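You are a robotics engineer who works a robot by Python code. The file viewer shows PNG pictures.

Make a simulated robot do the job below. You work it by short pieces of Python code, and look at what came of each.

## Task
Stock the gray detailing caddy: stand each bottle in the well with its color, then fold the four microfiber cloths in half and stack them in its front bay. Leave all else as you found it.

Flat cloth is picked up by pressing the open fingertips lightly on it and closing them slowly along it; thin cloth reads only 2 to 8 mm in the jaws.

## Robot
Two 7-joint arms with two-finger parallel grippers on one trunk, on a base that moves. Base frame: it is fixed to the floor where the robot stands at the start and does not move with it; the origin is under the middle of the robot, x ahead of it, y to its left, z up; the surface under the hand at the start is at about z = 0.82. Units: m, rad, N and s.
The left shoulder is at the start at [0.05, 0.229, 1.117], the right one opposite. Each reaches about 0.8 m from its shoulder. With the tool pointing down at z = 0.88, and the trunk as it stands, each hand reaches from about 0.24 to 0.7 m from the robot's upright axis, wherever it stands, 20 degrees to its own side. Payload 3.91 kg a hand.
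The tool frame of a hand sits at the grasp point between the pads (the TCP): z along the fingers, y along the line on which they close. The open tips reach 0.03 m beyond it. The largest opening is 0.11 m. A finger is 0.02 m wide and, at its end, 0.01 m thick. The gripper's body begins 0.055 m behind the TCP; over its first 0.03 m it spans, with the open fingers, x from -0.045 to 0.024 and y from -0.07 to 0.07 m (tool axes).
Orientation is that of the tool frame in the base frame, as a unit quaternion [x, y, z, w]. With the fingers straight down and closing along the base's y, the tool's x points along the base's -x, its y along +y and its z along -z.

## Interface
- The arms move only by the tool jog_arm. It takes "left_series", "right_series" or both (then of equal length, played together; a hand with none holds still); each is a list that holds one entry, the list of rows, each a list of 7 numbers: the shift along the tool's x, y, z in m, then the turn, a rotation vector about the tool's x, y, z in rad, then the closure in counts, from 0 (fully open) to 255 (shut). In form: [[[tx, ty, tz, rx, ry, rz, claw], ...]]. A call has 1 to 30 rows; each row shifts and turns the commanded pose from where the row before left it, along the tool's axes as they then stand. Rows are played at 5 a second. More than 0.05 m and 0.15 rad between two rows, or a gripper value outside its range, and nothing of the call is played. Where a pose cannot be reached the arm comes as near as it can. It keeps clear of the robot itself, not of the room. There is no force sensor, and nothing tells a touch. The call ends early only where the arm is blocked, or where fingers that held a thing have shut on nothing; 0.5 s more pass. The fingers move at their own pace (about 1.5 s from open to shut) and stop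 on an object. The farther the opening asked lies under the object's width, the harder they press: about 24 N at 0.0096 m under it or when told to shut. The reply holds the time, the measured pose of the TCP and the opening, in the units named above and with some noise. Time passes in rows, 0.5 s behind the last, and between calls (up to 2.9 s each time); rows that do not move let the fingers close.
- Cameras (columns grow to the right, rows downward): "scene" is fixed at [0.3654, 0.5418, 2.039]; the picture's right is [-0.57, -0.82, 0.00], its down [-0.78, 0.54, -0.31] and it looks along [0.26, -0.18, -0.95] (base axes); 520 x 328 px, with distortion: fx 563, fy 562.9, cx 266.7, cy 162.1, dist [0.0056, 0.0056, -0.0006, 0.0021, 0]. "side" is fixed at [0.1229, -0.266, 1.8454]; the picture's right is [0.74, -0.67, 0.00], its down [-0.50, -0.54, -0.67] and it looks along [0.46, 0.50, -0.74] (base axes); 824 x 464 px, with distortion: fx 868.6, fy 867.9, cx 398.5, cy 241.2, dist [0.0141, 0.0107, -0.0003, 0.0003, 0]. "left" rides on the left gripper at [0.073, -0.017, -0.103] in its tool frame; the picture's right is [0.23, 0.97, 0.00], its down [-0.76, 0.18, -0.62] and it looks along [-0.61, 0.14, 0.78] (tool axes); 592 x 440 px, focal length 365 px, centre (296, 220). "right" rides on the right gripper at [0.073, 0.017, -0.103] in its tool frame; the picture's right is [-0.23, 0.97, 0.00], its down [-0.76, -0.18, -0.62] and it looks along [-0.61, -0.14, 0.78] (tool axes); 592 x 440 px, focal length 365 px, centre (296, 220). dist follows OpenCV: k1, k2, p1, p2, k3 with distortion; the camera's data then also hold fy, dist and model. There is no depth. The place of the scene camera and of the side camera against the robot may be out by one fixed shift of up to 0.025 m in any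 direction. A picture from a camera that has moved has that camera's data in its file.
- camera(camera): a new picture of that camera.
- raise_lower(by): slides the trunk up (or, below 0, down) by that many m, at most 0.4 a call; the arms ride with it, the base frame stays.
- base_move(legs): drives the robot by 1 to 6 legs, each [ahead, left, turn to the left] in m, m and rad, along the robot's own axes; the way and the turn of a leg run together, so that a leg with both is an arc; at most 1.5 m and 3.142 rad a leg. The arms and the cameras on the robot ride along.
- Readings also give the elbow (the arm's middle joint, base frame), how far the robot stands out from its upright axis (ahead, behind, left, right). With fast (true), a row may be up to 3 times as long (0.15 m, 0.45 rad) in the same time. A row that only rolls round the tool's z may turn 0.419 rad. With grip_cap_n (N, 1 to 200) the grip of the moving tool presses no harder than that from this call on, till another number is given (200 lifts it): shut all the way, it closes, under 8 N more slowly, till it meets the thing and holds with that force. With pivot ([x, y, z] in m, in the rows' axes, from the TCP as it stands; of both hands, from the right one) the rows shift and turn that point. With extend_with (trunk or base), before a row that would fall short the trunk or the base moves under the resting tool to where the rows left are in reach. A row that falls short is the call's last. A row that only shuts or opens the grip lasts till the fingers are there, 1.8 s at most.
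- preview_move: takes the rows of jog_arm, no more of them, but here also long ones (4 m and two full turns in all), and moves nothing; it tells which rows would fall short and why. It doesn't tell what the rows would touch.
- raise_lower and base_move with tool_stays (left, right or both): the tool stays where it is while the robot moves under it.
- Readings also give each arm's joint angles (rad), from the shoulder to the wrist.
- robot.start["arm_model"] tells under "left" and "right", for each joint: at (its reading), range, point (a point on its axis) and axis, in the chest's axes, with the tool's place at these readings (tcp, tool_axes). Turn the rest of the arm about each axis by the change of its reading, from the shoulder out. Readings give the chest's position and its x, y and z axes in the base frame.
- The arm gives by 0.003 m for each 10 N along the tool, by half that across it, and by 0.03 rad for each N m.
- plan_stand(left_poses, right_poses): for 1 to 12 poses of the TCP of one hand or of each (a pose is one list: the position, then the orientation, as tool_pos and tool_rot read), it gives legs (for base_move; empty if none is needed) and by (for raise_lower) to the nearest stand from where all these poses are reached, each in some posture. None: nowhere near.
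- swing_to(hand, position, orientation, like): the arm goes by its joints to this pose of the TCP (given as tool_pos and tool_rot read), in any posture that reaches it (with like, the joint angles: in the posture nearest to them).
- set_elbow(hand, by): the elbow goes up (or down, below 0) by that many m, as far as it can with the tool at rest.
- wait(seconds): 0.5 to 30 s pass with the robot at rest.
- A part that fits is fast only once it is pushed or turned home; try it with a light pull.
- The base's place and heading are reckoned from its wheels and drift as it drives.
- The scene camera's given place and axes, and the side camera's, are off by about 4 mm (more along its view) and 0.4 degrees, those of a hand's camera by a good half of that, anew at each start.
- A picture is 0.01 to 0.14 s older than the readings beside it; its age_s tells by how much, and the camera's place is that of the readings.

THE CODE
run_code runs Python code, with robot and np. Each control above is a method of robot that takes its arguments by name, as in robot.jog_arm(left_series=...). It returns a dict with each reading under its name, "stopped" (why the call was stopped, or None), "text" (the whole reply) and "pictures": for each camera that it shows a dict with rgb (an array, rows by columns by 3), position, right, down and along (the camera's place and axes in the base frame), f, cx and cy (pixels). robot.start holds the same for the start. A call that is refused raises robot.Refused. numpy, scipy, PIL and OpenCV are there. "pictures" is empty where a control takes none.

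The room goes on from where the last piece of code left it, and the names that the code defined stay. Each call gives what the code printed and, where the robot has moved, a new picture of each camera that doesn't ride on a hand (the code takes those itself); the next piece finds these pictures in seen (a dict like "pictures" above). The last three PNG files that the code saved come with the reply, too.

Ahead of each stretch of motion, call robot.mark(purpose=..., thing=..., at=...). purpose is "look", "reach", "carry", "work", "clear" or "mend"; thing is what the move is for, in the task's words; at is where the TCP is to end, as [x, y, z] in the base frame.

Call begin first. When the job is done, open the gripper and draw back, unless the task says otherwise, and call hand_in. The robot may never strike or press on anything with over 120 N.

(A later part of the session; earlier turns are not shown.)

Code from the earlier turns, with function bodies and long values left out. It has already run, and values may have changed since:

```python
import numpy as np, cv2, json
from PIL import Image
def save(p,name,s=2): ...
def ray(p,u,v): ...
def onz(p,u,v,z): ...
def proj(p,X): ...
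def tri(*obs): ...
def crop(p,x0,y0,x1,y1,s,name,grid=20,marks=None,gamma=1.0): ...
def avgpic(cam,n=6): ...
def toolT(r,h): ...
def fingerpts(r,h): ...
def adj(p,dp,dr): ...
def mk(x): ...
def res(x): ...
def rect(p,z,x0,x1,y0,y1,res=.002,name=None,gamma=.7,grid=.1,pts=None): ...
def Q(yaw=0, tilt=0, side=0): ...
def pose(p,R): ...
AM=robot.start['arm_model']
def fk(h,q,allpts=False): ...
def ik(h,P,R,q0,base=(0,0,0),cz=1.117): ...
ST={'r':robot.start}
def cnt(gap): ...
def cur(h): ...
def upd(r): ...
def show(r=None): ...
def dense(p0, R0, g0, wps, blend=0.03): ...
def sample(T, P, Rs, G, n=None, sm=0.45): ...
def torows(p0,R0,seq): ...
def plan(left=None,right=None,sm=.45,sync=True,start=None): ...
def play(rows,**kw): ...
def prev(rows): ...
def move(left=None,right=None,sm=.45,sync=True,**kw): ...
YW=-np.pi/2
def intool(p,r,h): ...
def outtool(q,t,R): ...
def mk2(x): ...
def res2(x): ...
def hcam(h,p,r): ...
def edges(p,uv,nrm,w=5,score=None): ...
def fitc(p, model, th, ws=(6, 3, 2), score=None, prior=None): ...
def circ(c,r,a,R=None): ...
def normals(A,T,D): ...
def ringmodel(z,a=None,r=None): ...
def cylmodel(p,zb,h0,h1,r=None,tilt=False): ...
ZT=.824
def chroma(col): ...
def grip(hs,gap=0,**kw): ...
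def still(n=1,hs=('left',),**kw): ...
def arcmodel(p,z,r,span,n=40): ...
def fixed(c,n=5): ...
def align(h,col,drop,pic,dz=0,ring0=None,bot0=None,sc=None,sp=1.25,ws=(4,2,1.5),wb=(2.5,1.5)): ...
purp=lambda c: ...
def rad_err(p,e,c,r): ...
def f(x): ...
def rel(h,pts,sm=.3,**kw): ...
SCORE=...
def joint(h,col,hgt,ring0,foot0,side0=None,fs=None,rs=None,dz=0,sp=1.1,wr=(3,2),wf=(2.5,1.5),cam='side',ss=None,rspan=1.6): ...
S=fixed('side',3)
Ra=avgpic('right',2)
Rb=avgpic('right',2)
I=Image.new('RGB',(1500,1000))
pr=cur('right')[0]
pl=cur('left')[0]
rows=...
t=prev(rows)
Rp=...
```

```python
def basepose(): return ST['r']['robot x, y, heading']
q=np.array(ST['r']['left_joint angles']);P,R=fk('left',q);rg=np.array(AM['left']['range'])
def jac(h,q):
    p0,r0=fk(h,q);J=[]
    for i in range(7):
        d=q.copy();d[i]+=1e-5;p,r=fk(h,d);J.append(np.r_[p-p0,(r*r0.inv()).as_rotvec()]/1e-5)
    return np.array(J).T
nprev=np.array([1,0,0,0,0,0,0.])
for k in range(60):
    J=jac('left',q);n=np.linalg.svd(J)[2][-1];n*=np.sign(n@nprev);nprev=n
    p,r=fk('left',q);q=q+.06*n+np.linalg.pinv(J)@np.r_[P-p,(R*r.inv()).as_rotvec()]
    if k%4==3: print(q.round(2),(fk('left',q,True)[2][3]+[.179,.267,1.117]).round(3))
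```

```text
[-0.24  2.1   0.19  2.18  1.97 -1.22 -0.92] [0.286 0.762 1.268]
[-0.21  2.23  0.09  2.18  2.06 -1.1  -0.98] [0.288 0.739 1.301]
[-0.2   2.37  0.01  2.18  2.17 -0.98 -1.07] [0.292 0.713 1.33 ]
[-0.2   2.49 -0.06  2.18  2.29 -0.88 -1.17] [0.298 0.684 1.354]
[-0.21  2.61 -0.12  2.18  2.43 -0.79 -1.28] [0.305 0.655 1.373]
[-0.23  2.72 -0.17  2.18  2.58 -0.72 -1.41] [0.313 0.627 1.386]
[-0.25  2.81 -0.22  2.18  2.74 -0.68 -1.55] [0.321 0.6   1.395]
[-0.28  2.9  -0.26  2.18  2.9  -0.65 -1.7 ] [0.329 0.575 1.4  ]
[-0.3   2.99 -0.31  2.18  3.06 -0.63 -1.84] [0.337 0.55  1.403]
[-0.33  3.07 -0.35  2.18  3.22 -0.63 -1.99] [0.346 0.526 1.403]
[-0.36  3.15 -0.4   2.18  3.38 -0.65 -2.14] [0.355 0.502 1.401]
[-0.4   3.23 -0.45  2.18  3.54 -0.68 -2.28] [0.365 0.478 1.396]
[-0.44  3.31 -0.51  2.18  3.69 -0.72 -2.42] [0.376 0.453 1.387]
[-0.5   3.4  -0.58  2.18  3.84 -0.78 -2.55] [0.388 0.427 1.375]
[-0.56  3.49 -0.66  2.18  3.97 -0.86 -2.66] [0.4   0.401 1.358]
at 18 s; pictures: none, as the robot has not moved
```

```python
def manifold(h,q,P,R,n0,N=80,ev=4):
    nprev=np.array(n0,float);q=np.array(q,float)
    for k in range(N):
        J=jac(h,q);n=np.linalg.svd(J)[2][-1];n*=np.sign(n@nprev);nprev=n
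        p,r=fk(h,q);q=q+.06*n+np.linalg.pinv(J)@np.r_[P-p,(R*r.inv()).as_rotvec()]
        if k%ev==ev-1: print(q.round(2),(fk(h,q,True)[2][3]+[.179,.267,1.117]).round(3))
q0=np.array(ST['r']['left_joint angles'])
manifold('left',q0,*fk('left',q0),[-1,0,0,0,0,0,0],60)
print()
qt=ik('left',(.5075,.244,1.06),Q(YW),np.array([1.55,.14,-1.18,1.88,1.68,-1.94,.19]),(.179,.267,0))[0]
qs=ik('left',(.522,.604,1.07),Q(YW),q0,(.179,.267,0))[0];print(qs,qt)
for a in np.linspace(0,1,9):
    p,r=fk('left',qs+a*(qt-qs));print((p+[.179,.267,1.117]).round(3),(r*Q().inv()).as_euler('ZYX',degrees=True).round(0))
for P in [(.56,.55,1.05),(.6,.45,1.05),(.6,.4,1.05),(.56,.3,1.05),(.5075,.244,1.04),(.5075,.244,.988)]:
    print(P,prev(plan(left=[(pl+[0,0,.06],None,None,.12),(P,Q(YW),None,.2),((.5075,.244,1.035),None,None,.2)])))
```

```text
[-0.42  1.89  0.48  2.18  1.84 -1.44 -0.84] [0.289 0.787 1.207]
[-0.55  1.83  0.65  2.18  1.8  -1.51 -0.83] [0.291 0.792 1.186]
[-0.7   1.79  0.82  2.18  1.77 -1.56 -0.81] [0.293 0.795 1.171]
[-0.86  1.77  1.    2.18  1.75 -1.6  -0.81] [0.294 0.797 1.159]
[-1.02  1.75  1.17  2.18  1.73 -1.64 -0.8 ] [0.296 0.798 1.149]
[-1.18  1.74  1.35  2.18  1.72 -1.67 -0.8 ] [0.297 0.798 1.141]
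[-1.34  1.74  1.52  2.18  1.71 -1.69 -0.79] [0.299 0.798 1.132]
[-1.5   1.74  1.7   2.18  1.69 -1.72 -0.79] [0.3   0.798 1.124]
[-1.66  1.75  1.87  2.18  1.68 -1.75 -0.78] [0.302 0.798 1.116]
[-1.82  1.76  2.05  2.18  1.67 -1.78 -0.78] [0.304 0.797 1.107]
[-1.98  1.78  2.22  2.18  1.65 -1.82 -0.78] [0.306 0.796 1.097]
[-2.13  1.81  2.4   2.18  1.63 -1.87 -0.77] [0.31  0.794 1.084]
[-2.28  1.86  2.57  2.18  1.6  -1.93 -0.77] [0.314 0.79  1.066]
[-2.4   1.93  2.74  2.18  1.55 -2.02 -0.77] [0.321 0.783 1.043]
[-2.49  2.04  2.88  2.18  1.49 -2.13 -0.78] [0.331 0.771 1.014]

[-0.1637  2.0362  0.4252  2.0796  2.0847 -1.543  -0.9306] [ 1.5893  0.1307 -1.151   1.8529  1.7141 -1.9697  0.1846]
[0.522 0.604 1.07 ] [-90.   0.   0.]
[0.516 0.633 1.053] [-76. -10.  -1.]
[0.521 0.628 1.026] [-66. -19.  -6.]
[0.537 0.591 1.004] [-61. -26. -14.]
[0.556 0.528 0.998] [-61. -28. -20.]
[0.567 0.451 1.009] [-67. -27. -22.]
[0.561 0.371 1.03 ] [-76. -22. -19.]
[0.539 0.3   1.05 ] [-85. -13. -11.]
[0.507 0.244 1.06 ] [-90.  -0.   0.]
(0.56, 0.55, 1.05) left hand would fall short: row 11, 12, 13, 14, 15 (row 11: joint 1, 2 at its end (1 is at the shoulder); short by 0.007 m and 0.0 rad; another posture of the arm reaches the last pose; with extend_with the robot looks for a place from which the rows are in reach)
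(0.6, 0.45, 1.05) left hand would fall short: row 11, 12, 13, 14, 15 (row 11: joint 1, 2 at its end (1 is at the shoulder); short by 0.019 m and 0.0 rad; another posture of the arm reaches the last pose; with extend_with the robot looks for a place from which the rows are in reach)
(0.6, 0.4, 1.05) left hand would fall short: row 11, 12, 13, 14, 15 (row 11: joint 1, 2 at its end (1 is at the shoulder); short by 0.034 m and 0.0 rad; another posture of the arm reaches the last pose; with extend_with the robot looks for a place from which the rows are in reach)
(0.56, 0.3, 1.05) left hand would fall short: row 11, 12, 13, 14, 15 (row 11: joint 1, 2 at its end (1 is at the shoulder); short by 0.032 m and 0.0 rad; another posture of the arm reaches the last pose; with extend_with the robot looks for a place from which the rows are in reach)
(0.5075, 0.244, 1.04) left hand would fall short: row 11, 12, 13, 14 (row 11: joint 1, 2 at its end (1 is at the shoulder); short by 0.041 m and 0.017 rad; another posture of the arm reaches the last pose; with extend_with the robot looks for a place from which the rows are in reach)
(0.5075, 0.244, 0.988) left hand would fall short: row 11, 12, 13, 14, 15 (row 11: joint 1, 2 at its end (1 is at the shoulder); short by 0.016 m and 0.0 rad; another posture of the arm reaches the last pose; with extend_with the robot looks for a place from which the rows are in reach)
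at 18 s; pictures: scene, side
```

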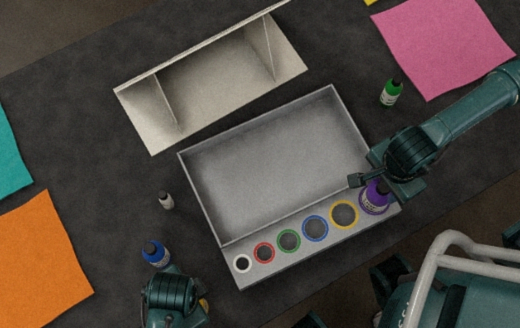

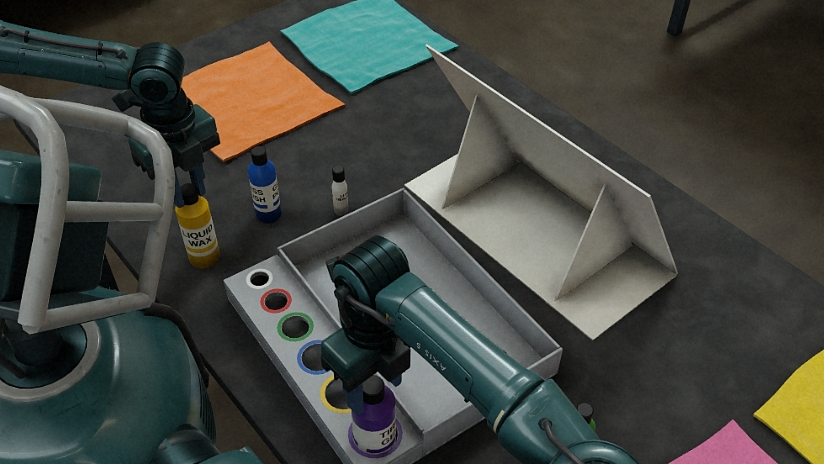

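```python
for P in [(.49,.62,1.05),(.47,.60,1.05),(.45,.60,1.05),(.45,.64,1.05),(.47,.68,1.05),(.43,.55,1.05),(.43,.66,1.05),(.5,.72,1.05),(.522,.604,1.12)]:
    print(P,prev(plan(left=[(pl+[0,0,.04],None,None,.12),(P,Q(YW),None,.15),((.5075,.42,1.052),None,None,.15),((.5075,.244,1.052),None,None,.15),((.5075,.244,.988),None,None,.2)]))[:150])
for P in [(.45,.63,1.05),(.46,.67,1.05)]:
    qs=ik('left',P,Q(YW),q0,(.179,.267,0))[0];print(P,qs);manifold('left',qs,*fk('left',qs),[0,-1,0,0,0,0,0],44)
```

```text
(0.49, 0.62, 1.05) left hand would fall short: row 14, 15, 16, 17, 18 (row 14: joint 1, 2 at its end (1 is at the shoulder); short by 0.015 m and 0.0 rad; the last pose 
(0.47, 0.6, 1.05) left hand would fall short: row 14, 15, 16, 17, 18 (row 14: joint 1, 2 at its end (1 is at the shoulder); short by 0.017 m and 0.0 rad; the last pose 
(0.45, 0.6, 1.05) left hand would fall short: row 15, 16, 17, 18, 19 (row 15: joint 2 at its end (1 is at the shoulder); short by 0.018 m and 0.0 rad; the last pose is 
(0.45, 0.64, 1.05) left hand would fall short: row 16, 17, 18, 19, 20 (row 16: joint 2 at its end (1 is at the shoulder); short by 0.014 m and 0.0 rad; the last pose is 
(0.47, 0.68, 1.05) left hand would fall short: row 18, 19, 20, 21, 22 (row 18: joint 1, 2 at its end (1 is at the shoulder); short by 0.017 m and 0.0 rad; the last pose 
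(0.43, 0.55, 1.05) left hand would fall short: row 15, 16, 17, 18, 19 (row 15: joint 1, 2 at its end (1 is at the shoulder); short by 0.019 m and 0.0 rad; the last pose 
(0.43, 0.66, 1.05) left hand would fall short: row 18, 19, 20, 21, 22 (row 18: joint 1, 2 at its end (1 is at the shoulder); short by 0.015 m and 0.0 rad; the last pose 
(0.5, 0.72, 1.05) left hand would fall short: row 20, 21, 22, 23, 24 (row 20: joint 1, 2 at its end (1 is at the shoulder); short by 0.015 m and 0.0 rad; the last pose 
(0.522, 0.604, 1.12) left hand would fall short: row 16, 17, 18, 19, 20 (row 16: joint 1, 2 at its end (1 is at the shoulder); short by 0.018 m and 0.0 rad; the last pose 
(0.45, 0.63, 1.05) [ 0.4312  2.1019 -0.2     2.2984  2.1128 -1.4542 -1.0451]
[ 0.5   1.95 -0.18  2.3   2.04 -1.59 -0.97] [0.193 0.785 1.224]
[ 0.59  1.8  -0.2   2.3   1.99 -1.73 -0.9 ] [0.208 0.799 1.184]
[ 0.74  1.7  -0.29  2.3   1.95 -1.83 -0.86] [0.221 0.804 1.155]
[ 0.91  1.65 -0.44  2.3   1.93 -1.88 -0.84] [0.227 0.806 1.141]
[ 1.09  1.63 -0.61  2.3   1.93 -1.91 -0.83] [0.23  0.806 1.135]
[ 1.26  1.62 -0.77  2.3   1.92 -1.92 -0.82] [0.232 0.806 1.131]
[ 1.43  1.61 -0.94  2.3   1.92 -1.93 -0.82] [0.234 0.806 1.128]
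[ 1.6   1.61 -1.1   2.3   1.92 -1.94 -0.82] [0.235 0.806 1.126]
[ 1.78  1.61 -1.27  2.3   1.92 -1.94 -0.81] [0.236 0.806 1.124]
[ 1.95  1.6  -1.44  2.3   1.91 -1.95 -0.81] [0.237 0.806 1.123]
[ 2.12  1.6  -1.61  2.3   1.91 -1.96 -0.81] [0.238 0.806 1.121]
(0.46, 0.67, 1.05) [ 0.4477  2.1526 -0.3195  2.1929  2.1055 -1.4233 -1.2126]
[ 0.54  2.01 -0.32  2.19  2.03 -1.56 -1.14] [0.18  0.779 1.236]
[ 0.66  1.88 -0.36  2.19  1.96 -1.68 -1.08] [0.189 0.793 1.198]
[ 0.82  1.79 -0.45  2.19  1.92 -1.79 -1.04] [0.199 0.801 1.17 ]
[ 1.    1.73 -0.59  2.19  1.89 -1.85 -1.02] [0.206 0.804 1.152]
[ 1.17  1.7  -0.74  2.19  1.87 -1.89 -1.01] [0.211 0.805 1.141]
[ 1.35  1.68 -0.9   2.19  1.86 -1.92 -1.  ] [0.214 0.806 1.133]
[ 1.52  1.67 -1.06  2.19  1.86 -1.94 -0.99] [0.217 0.806 1.127]
[ 1.7   1.66 -1.23  2.19  1.85 -1.95 -0.99] [0.219 0.806 1.123]
[ 1.87  1.66 -1.39  2.19  1.84 -1.97 -0.98] [0.221 0.807 1.118]
[ 2.05  1.65 -1.56  2.19  1.84 -1.99 -0.98] [0.223 0.807 1.114]
[ 2.22  1.66 -1.72  2.19  1.83 -2.   -0.97] [0.226 0.807 1.111]
at 18 s; pictures: scene, side
```

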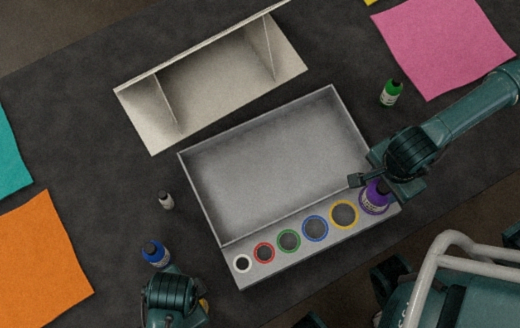

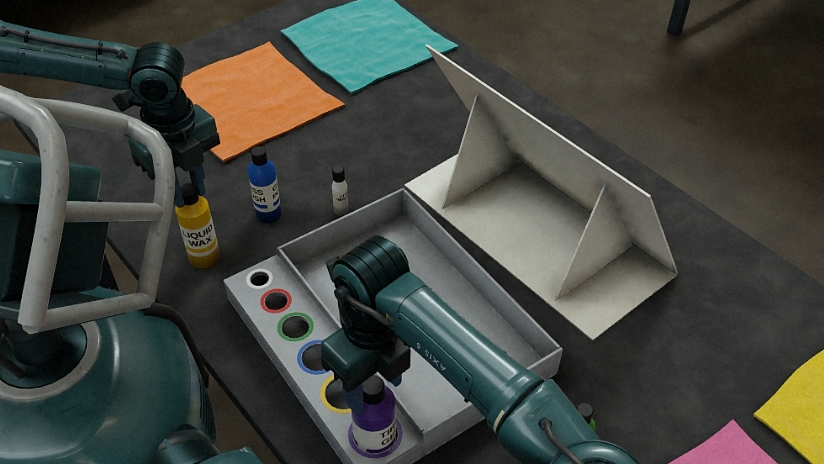

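```python
robot.mark(purpose='carry',thing='yellow bottle',at=[.5075,.244,.988])
rows=plan(right=[(pr+[0,0,.045],None,None,.12),((.56,.09,1.04),Q(YW),.05,.2),((.6718,-.0061,1.0),None,.05,.2)],
          left=[(pl+[0,0,.025],None,None,.1),((.452,.635,1.045),None,None,.12)],sync=False)
t=prev(rows);print(t)
if t.startswith('every'):
    play(rows);show()
    r=upd(robot.set_elbow(hand='left',by=round(1.135-ST['r']['left_elbow'][2],3)));show()
    rows=plan(left=[((.5,.50,1.052),None,None,.2),((.5075,.244,1.052),Q(YW),None,.2),((.5075,.244,1.033),None,None,.06)])
    t=prev(rows);print(t)
    if t.startswith('every'):
        play(rows);show()
        Lp=avgpic('left',3);Rp=avgpic('right',3)
        crop(Lp,200,0,390,200,5,'l.png',grid=20);crop(Rp,140,0,450,300,3,'r.png',grid=20)
```

```text
every row is in reach
t 20.4 stopped None base [0.179, 0.2671, 0.004] chest z 1.1172
  left [0.4516 0.634  1.0456] zyx [-89.8   0.2   0.1] gap 0.0255 q [ 0.62  1.76 -0.22  2.29  1.95 -1.76 -0.89] elb [0.21 0.8  1.17]
  right [ 0.6716 -0.0055  1.0003] zyx [-90.    0.2   0.1] gap 0.0483 q [ 1.68  0.89 -1.49  1.61 -1.5   1.73 -0.84] elb [ 0.44 -0.19  1.14]
t 21.3 stopped None base [0.1791, 0.2671, 0.004] chest z 1.1173
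  left [0.4515 0.634  1.0452] zyx [-89.8   0.2   0. ] gap 0.0255 q [ 0.87  1.66 -0.43  2.29  1.91 -1.86 -0.85] elb [0.22 0.81 1.14]
  right [ 0.6719 -0.0054  1.0004] zyx [-90.2   0.2   0.2] gap 0.0483 q [ 1.68  0.89 -1.49  1.61 -1.5   1.72 -0.84] elb [ 0.44 -0.19  1.14]
every row is in reach
t 24.5 stopped None base [0.179, 0.2671, 0.004] chest z 1.1168
  left [0.5079 0.2438 1.0346] zyx [-89.8  -0.2  -0.1] gap 0.0255 q [ 1.78  0.21 -1.42  1.87  1.83 -1.69  0.13] elb [0.53 0.54 1.18]
  right [ 0.6719 -0.0055  1.0004] zyx [-90.2   0.2   0.2] gap 0.0483 q [ 1.7   0.89 -1.52  1.61 -1.48  1.71 -0.84] elb [ 0.44 -0.19  1.15]
at 24 s; pictures: scene, side, l.png, r.png
```

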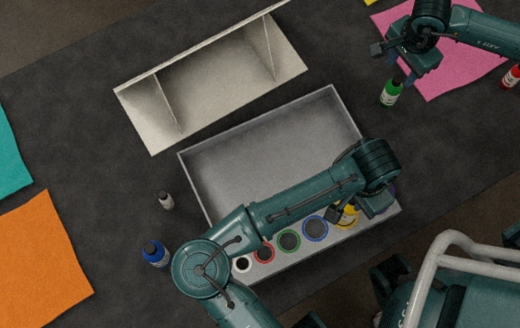

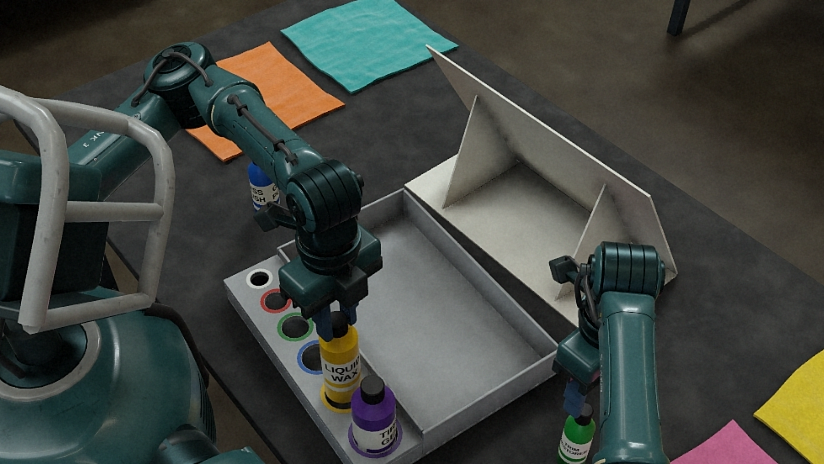

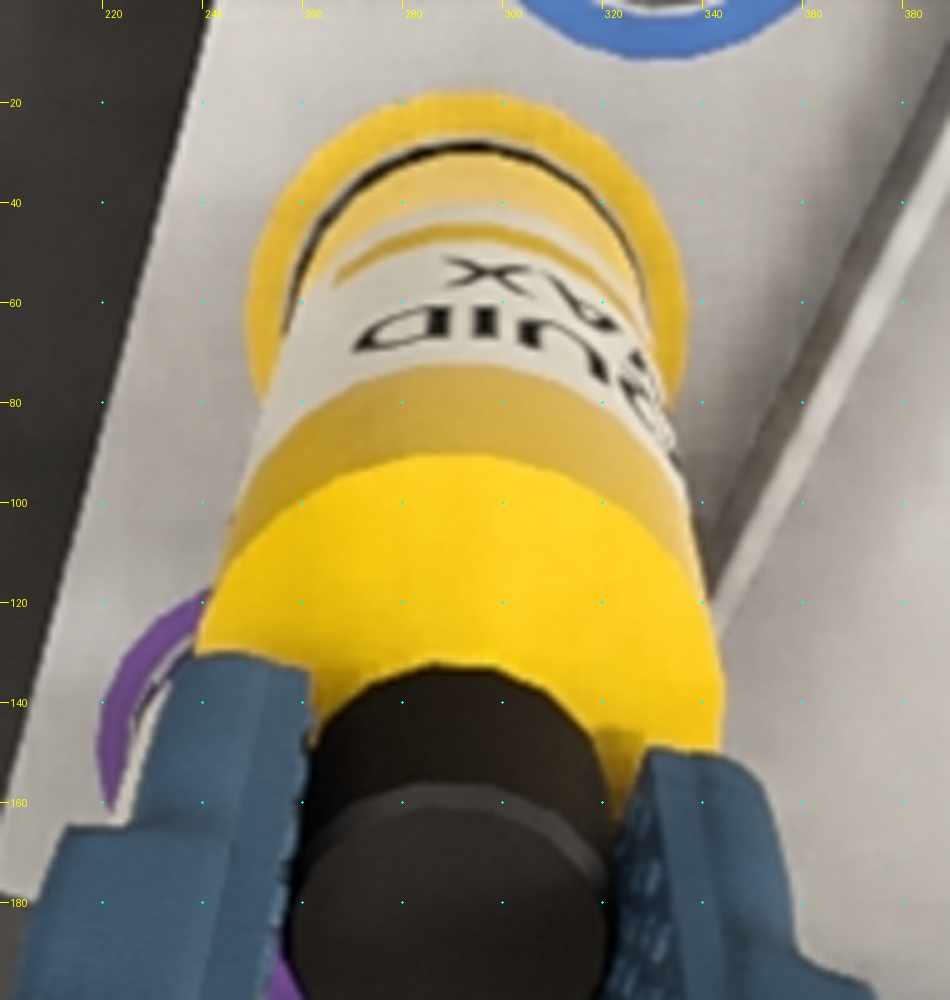

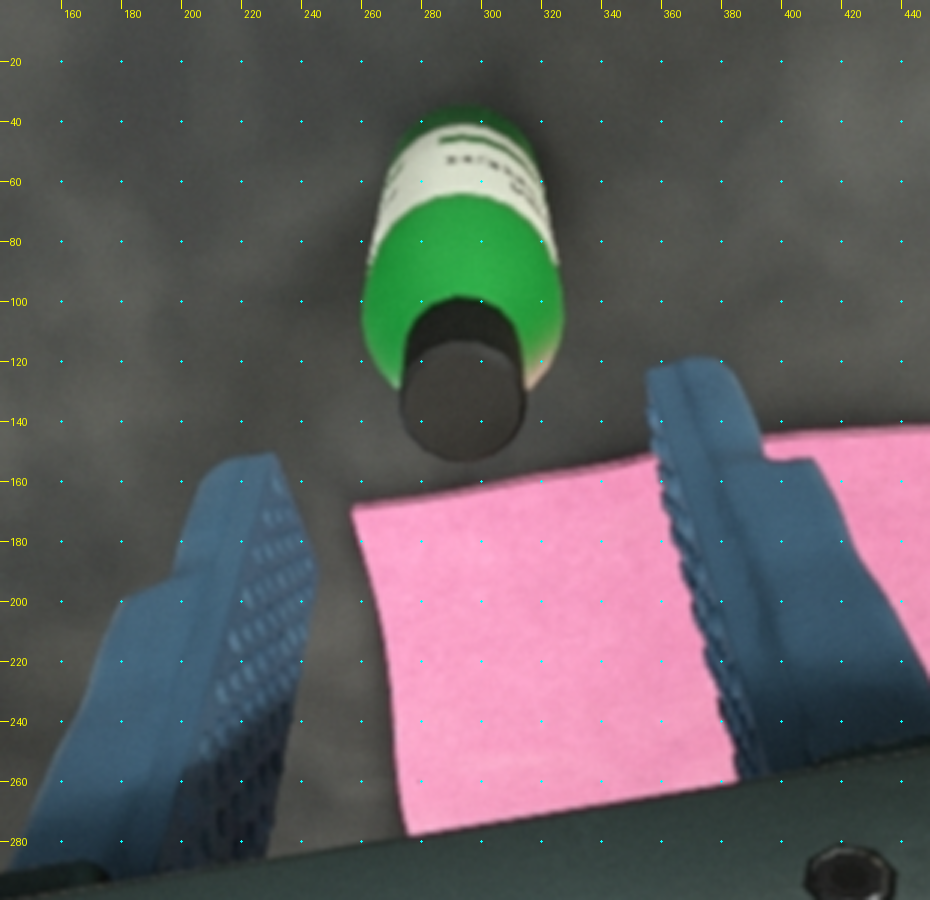

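```python
lum=lambda c:c.mean(-1)
Rgreen=Rp;rgreen=ST['r']
o=joint('left','yellow',.009,(.507,.2425),(.508,.244),fs=lum,dz=.001,ss=lum)
```

```text
hand: ring [0.5081 0.2415] 0.11 foot [0.5082 0.2435] 0.11 foot-ring [0.0001 0.002 ] tcp [0.5079 0.2438 1.0346]
side: ring moved [-0.0001  0.0002] foot-ring [0.0007 0.0021] 0.12  JOINT [0.0002 0.0021 0.0096] 0.32
at 24 s; pictures: h.png
```

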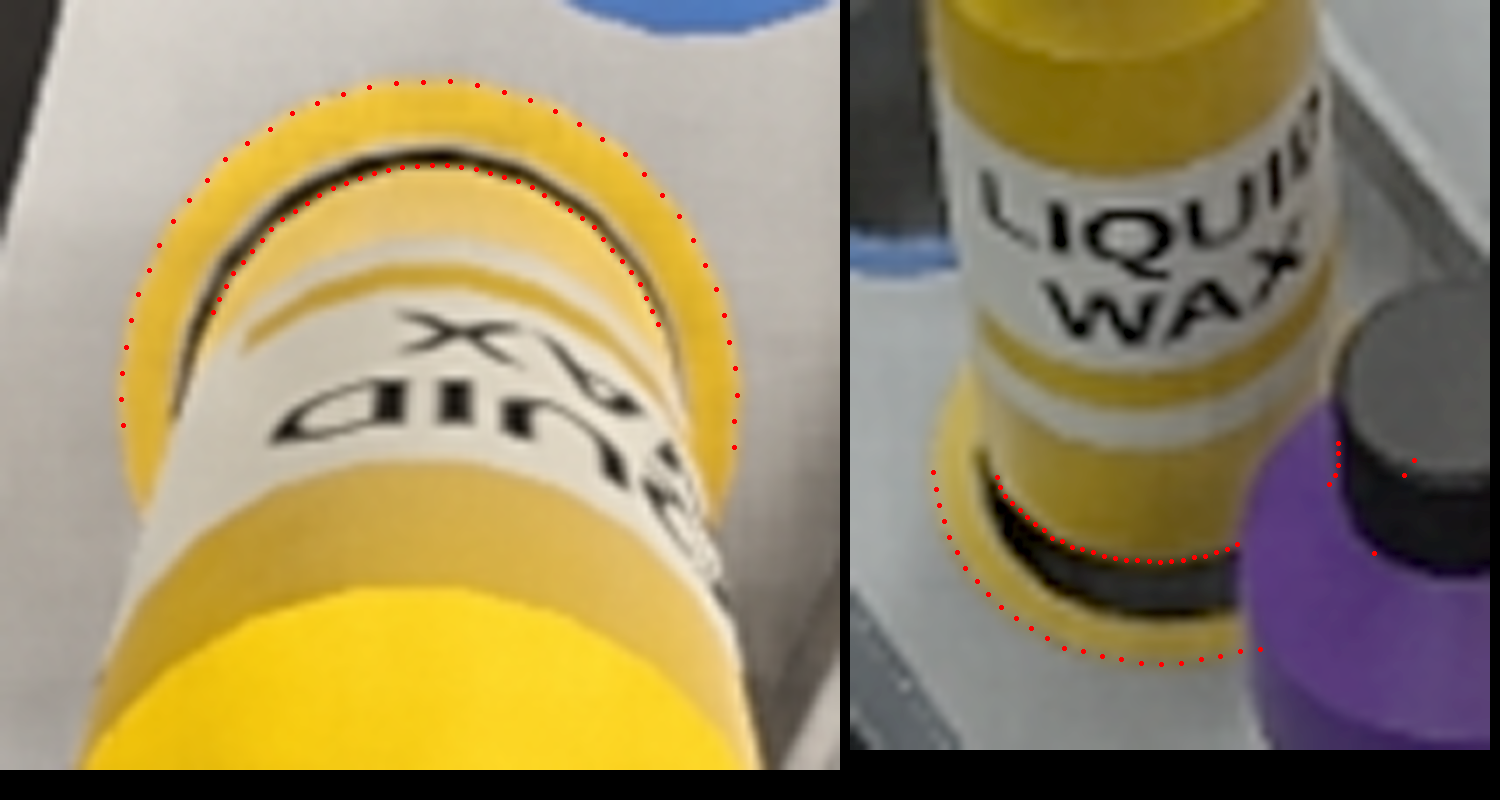

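```python
def slip(a,b):
    A=cv2.cvtColor(a['rgb'],cv2.COLOR_RGB2GRAY).astype(np.float32);Bq=cv2.cvtColor(b['rgb'],cv2.COLOR_RGB2GRAY).astype(np.float32)
    g=lambda I:cv2.GaussianBlur(np.hypot(cv2.Sobel(I,cv2.CV_32F,1,0),cv2.Sobel(I,cv2.CV_32F,0,1)),(0,0),1)
    m=cv2.matchTemplate(g(Bq)[92:178,269:315],g(A)[100:170,277:307],cv2.TM_CCOEFF_NORMED);i=np.unravel_index(m.argmax(),m.shape)
    return np.array(i[::-1])-8,round(float(m.max()),2)
def insert(h,col,o,floor=.0342):
    a=avgpic(h,2);z0=cur(h)[0][2]
    rel(h,[((-o[0],-o[1],-.001),.012),((-o[0],-o[1],-o[2]-.007),.025)])
    b=avgpic(h,2);sl,q=slip(a,b);dz=z0-cur(h)[0][2];print('slip',sl,q,'went',round(dz,4),'of',round(o[2]+.007,4))
    if abs(sl).max()<=1 and dz>o[2]+.0055:
        rel(h,[((0,0,-(floor-.007)),.045)]);c=avgpic(h,2);print('slip',slip(a,c),'went',round(z0-cur(h)[0][2],4),'of',round(o[2]+floor,4));ok=True
    else: c=b;ok=False
    I=Image.new('RGB',(1300,900));I.paste(crop(a,220,0,380,220,4,None,grid=20),(0,0));I.paste(crop(c,220,0,380,220,4,None,grid=20),(650,0));I.save('i.png')
    return ok
rel('left',[((-.0002,-.002,-.0055),.03)])
o=joint('left','yellow',.004,(.508,.2415),(.508,.2415),fs=lum,dz=.001,ss=lum,wr=(2,2))
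if np.hypot(*o[:2])<.0012 and .002<o[2]<.006: print(insert('left','yellow',o));show()
```

```text
hand: ring [0.5082 0.242 ] 0.19 foot [0.5081 0.2427] 0.09 foot-ring [-0.0001  0.0007] tcp [0.5078 0.2422 1.0283]
side: ring moved [-0.0001  0.0002] foot-ring [0.0001 0.0002] 0.12  JOINT [0.     0.0006 0.0035] 0.28
slip [0 0] 1.0 went 0.0106 of 0.0105
slip (array([0, 0]), 1.0) went 0.0368 of 0.0377
True
t 27.8 stopped None base [0.179, 0.2671, 0.004] chest z 1.1168
  left [0.5083 0.2415 0.9915] zyx [-89.8  -0.2  -0. ] gap 0.0255 q [ 1.71  0.2  -1.49  1.91  1.73 -1.63  0.15] elb [0.53 0.54 1.16]
  right [ 0.6719 -0.0056  1.0004] zyx [-90.2   0.2   0.2] gap 0.0483 q [ 1.7   0.89 -1.52  1.61 -1.48  1.71 -0.84] elb [ 0.44 -0.19  1.15]
at 28 s; pictures: scene, side, h.png, i.png
```

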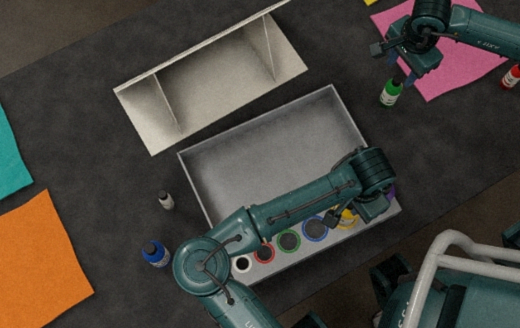

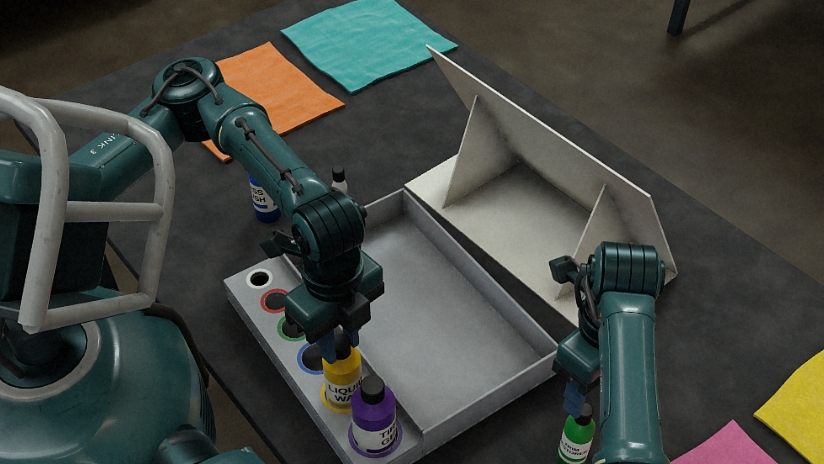

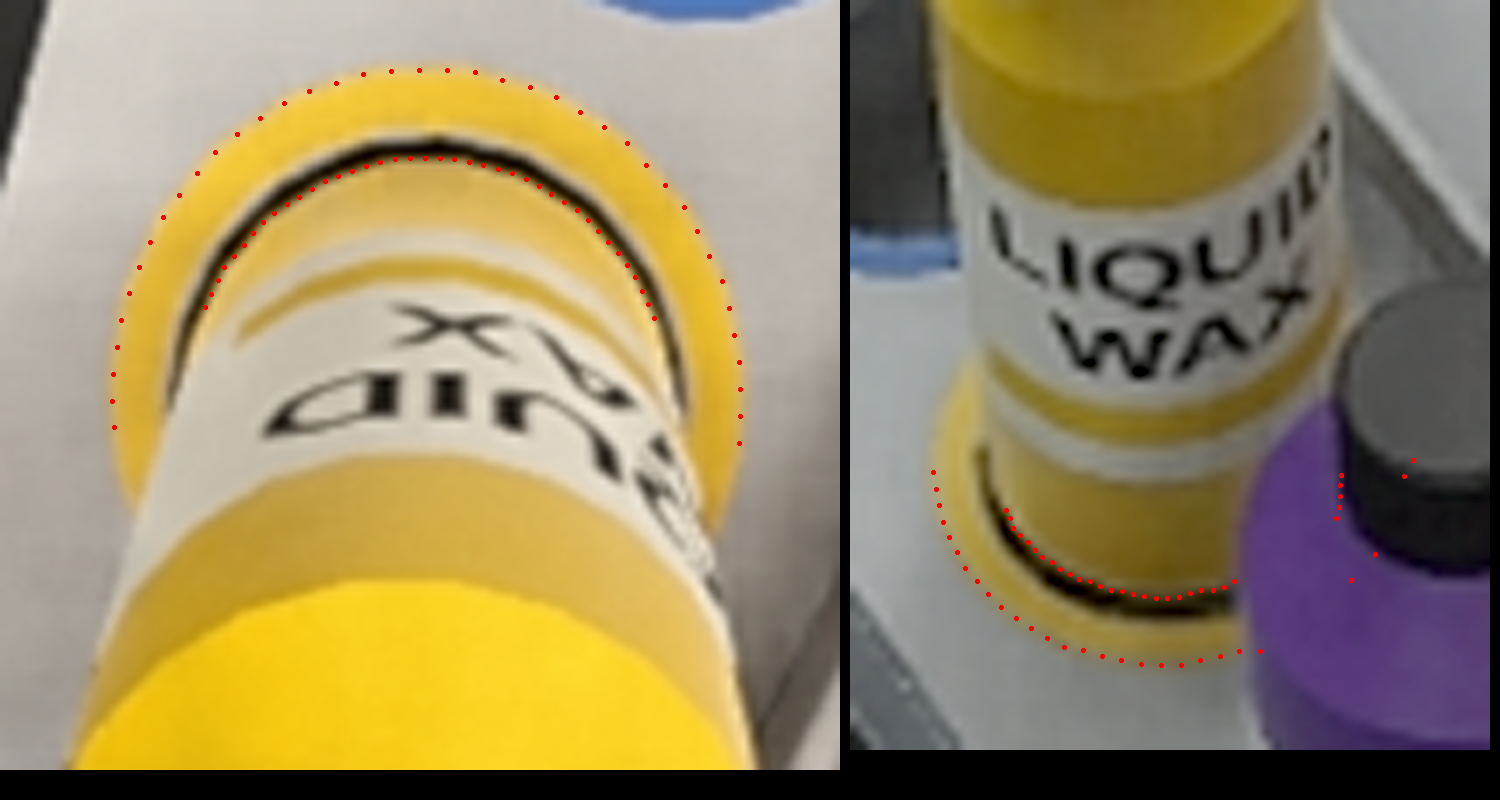

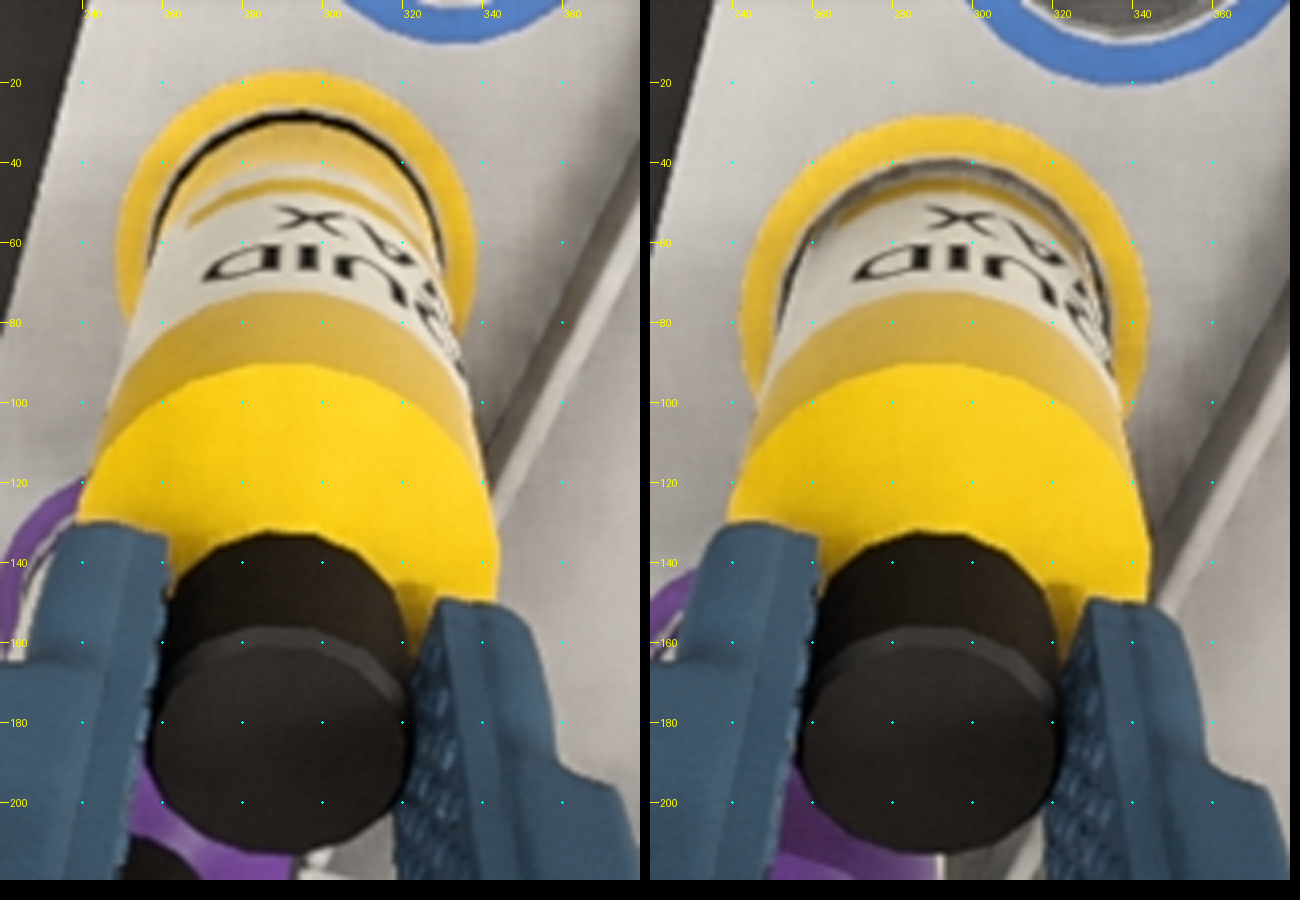

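```python
p=hcam('right',Rgreen,rgreen);g=onz(p,294,134,.9471);print('green',g)
tb,e,q=fitc(p,arcmodel(p,ZT-.001,.018,1.1),g[:2],ws=(3,2),score=SCORE['green']);print('foot',tb,q)
robot.mark(purpose='clear',thing='yellow bottle',at=[.508,.2415,1.035])
grip(['left'],.046)
robot.mark(purpose='reach',thing='blue and green bottles',at=[.6522,.6128,.975])
pl=cur('left')[0]
rows=plan(left=[(pl+[0,0,.045],None,None,.12),((.55,.35,1.04),None,None,.22),((.6522,.6128,1.017),Q(YW),.046,.22)],right=[((g[0],g[1],.985),Q(YW),None,.03),((g[0],g[1],.960),None,.04,.03)],sync=False)
t=prev(rows);print(t)
if t.startswith('every'):
    play(rows);show()
    Lp=avgpic('left',3);Rp=avgpic('right',3)
    crop(Lp,200,0,390,200,5,'l.png',grid=20);crop(Rp,200,0,390,240,4,'r.png',grid=20)
```

```text
green [ 0.6708 -0.0054  0.9471]
foot [ 0.6703 -0.0067] 0.19283515608392016
every row is in reach
t 31.7 stopped None base [0.179, 0.2671, 0.004] chest z 1.117
  left [0.6524 0.6127 1.017 ] zyx [-89.8  -0.2   0.3] gap 0.0465 q [ 1.68  1.05 -1.44  1.62  1.64 -1.79 -0.99] elb [0.4  0.76 1.14]
  right [ 0.671  -0.0053  0.9601] zyx [-89.6  -0.2  -0.2] gap 0.042 q [ 1.63  0.9  -1.55  1.63 -1.53  1.64 -0.84] elb [ 0.44 -0.19  1.13]
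at 32 s; pictures: scene, side, l.png, r.png
```

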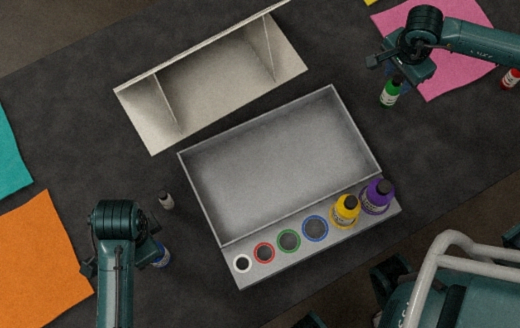

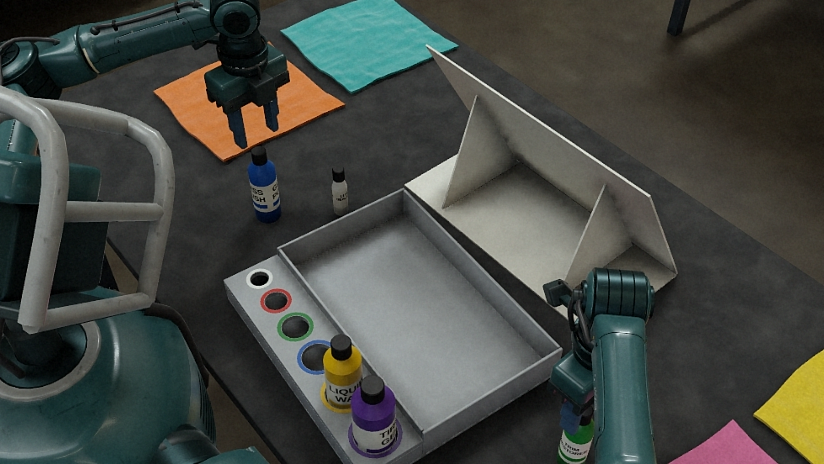

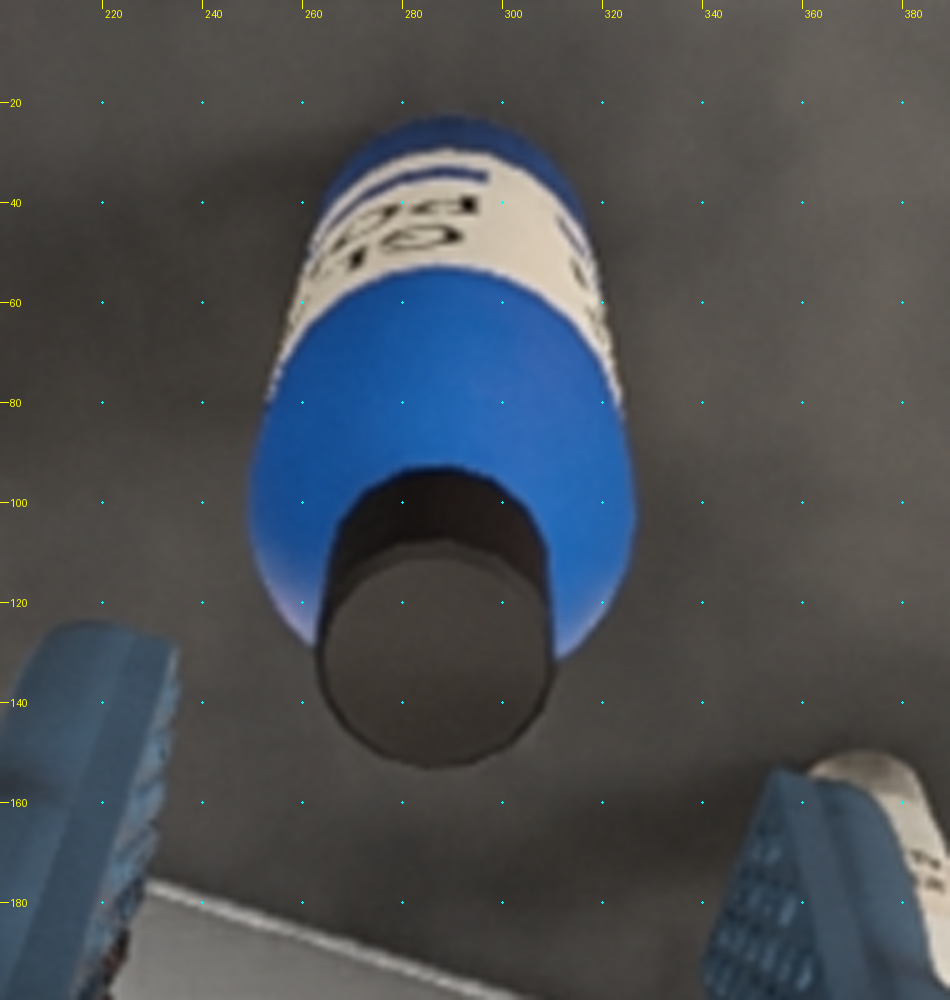

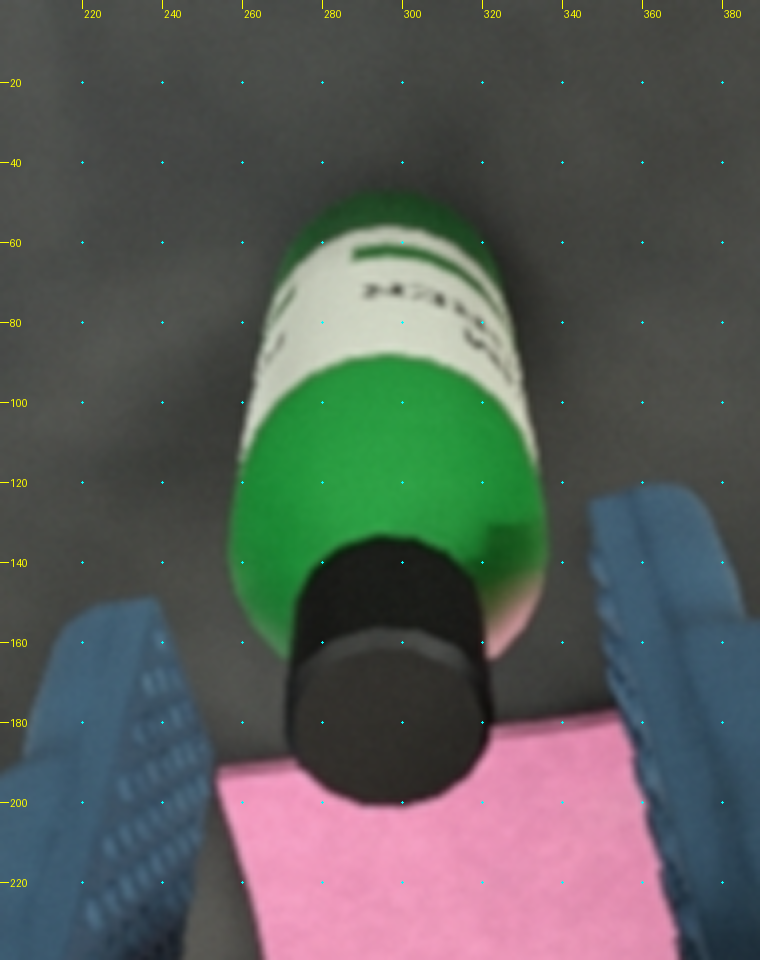

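```python
p=hcam('left',Lp,ST['r']);g=onz(p,286.7,132.3,.964);print('blue',g)
tb,e,q=fitc(p,arcmodel(p,ZT+.003,.021,1.1),g[:2],ws=(3,2),score=SCORE['blue']);print('foot',tb,q)
move(left=[((g[0],g[1],1.0),Q(YW),None,.08),((g[0],g[1],.977),None,.04,.06)])
grip(['left','right'],0);show()
Lg=avgpic('left',2);crop(Lg,200,0,390,240,3,'r.png',grid=20)
zg={h:cur(h)[0][2] for h in('left','right')}
if .018<ST['r']['left_finger_gap']<.027:
    robot.mark(purpose='carry',thing='blue bottle',at=[.5178,.3095,.982])
    pl=cur('left')[0]
    rows=plan(left=[(pl+[0,0,.055],None,None,.14),((.62,.56,1.055),None,None,.2),((.5178,.37,1.055),None,None,.22),((.5178,.3098,1.048),Q(YW),None,.12),((.5178,.3098,zg['left']+.0425+.005),None,None,.06)])
    t=prev(rows);print(t)
    if t.startswith('every'):
        play(rows);show();Lp=avgpic('left',3);crop(Lp,200,0,390,200,5,'l.png',grid=20)
```

```text
blue [0.6501 0.6144 0.964 ]
foot [0.6507 0.6135] 0.13103139818291998
t 34.6 stopped None base [0.179, 0.2671, 0.004] chest z 1.117
  left [0.6504 0.6142 0.977 ] zyx [-90.4   0.1  -0.1] gap 0.0225 q [ 1.6   1.07 -1.46  1.65  1.6  -1.72 -1.  ] elb [0.39 0.76 1.12]
  right [ 0.671  -0.0052  0.96  ] zyx [-89.6  -0.2  -0.2] gap 0.0195 q [ 1.63  0.9  -1.55  1.63 -1.53  1.64 -0.84] elb [ 0.44 -0.19  1.13]
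every row is in reach
t 38.1 stopped None base [0.179, 0.2671, 0.004] chest z 1.1165
  left [0.5173 0.3095 1.0237] zyx [-90.    0.2   0.1] gap 0.0225 q [ 1.76  0.42 -1.43  2.02  1.82 -1.69  0.05] elb [0.51 0.61 1.17]
  right [ 0.671  -0.0052  0.96  ] zyx [-89.5  -0.2  -0.2] gap 0.0195 q [ 1.63  0.9  -1.55  1.63 -1.53  1.64 -0.84] elb [ 0.44 -0.19  1.13]
at 38 s; pictures: scene, side, r.png, l.png
```

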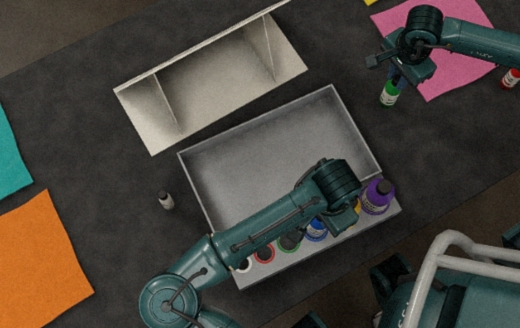

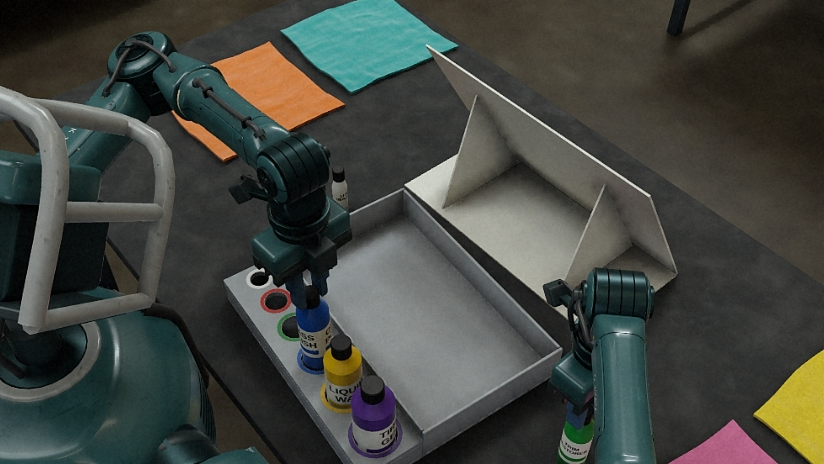

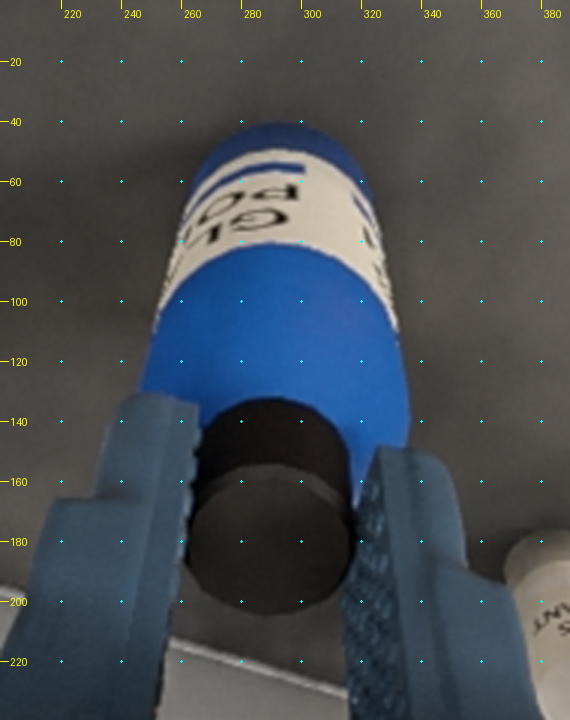

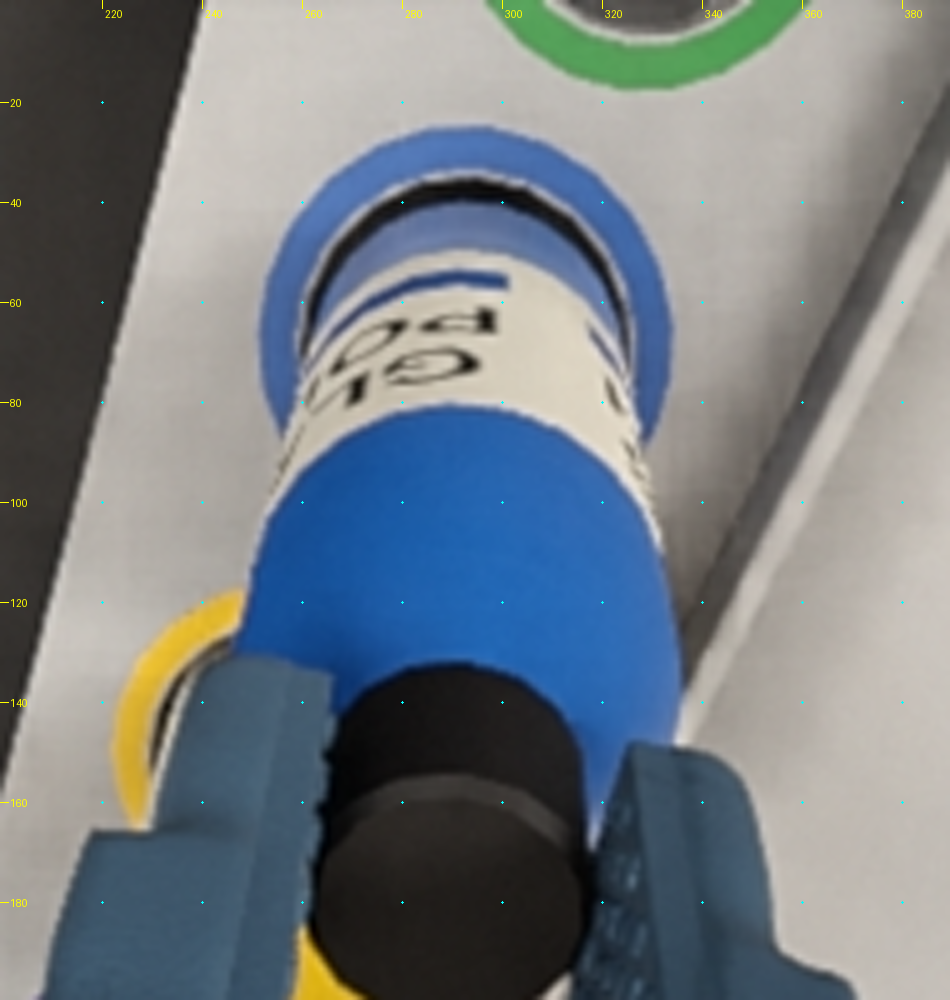

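```python
o=joint('left','blue',.004,(.517,.3098),(.517,.309),fs=lum,dz=.003)
if np.hypot(*o[:2])<.0015 and .002<o[2]<.007: print(insert('left','blue',o,.0338));show()
```

```text
hand: ring [0.5176 0.3098] 0.2 foot [0.5179 0.3094] 0.06 foot-ring [ 0.0003 -0.0005] tcp [0.5173 0.3095 1.0237]
side: ring moved [ 0. -0.] foot-ring [0.0007 0.0001] 0.07  JOINT [ 0.0003 -0.0003  0.0047] 0.2
slip [0 0] 1.0 went 0.0109 of 0.0117
slip (array([0, 0]), 1.0) went 0.0385 of 0.0385
True
t 40.8 stopped None base [0.179, 0.2671, 0.004] chest z 1.117
  left [0.518  0.3095 0.9852] zyx [-89.9   0.2   0.2] gap 0.0225 q [ 1.7   0.43 -1.5   2.05  1.73 -1.63  0.06] elb [0.51 0.61 1.16]
  right [ 0.671  -0.0052  0.96  ] zyx [-89.5  -0.2  -0.2] gap 0.0195 q [ 1.63  0.9  -1.55  1.63 -1.53  1.64 -0.84] elb [ 0.44 -0.19  1.13]
at 41 s; pictures: scene, side, h.png, i.png
```

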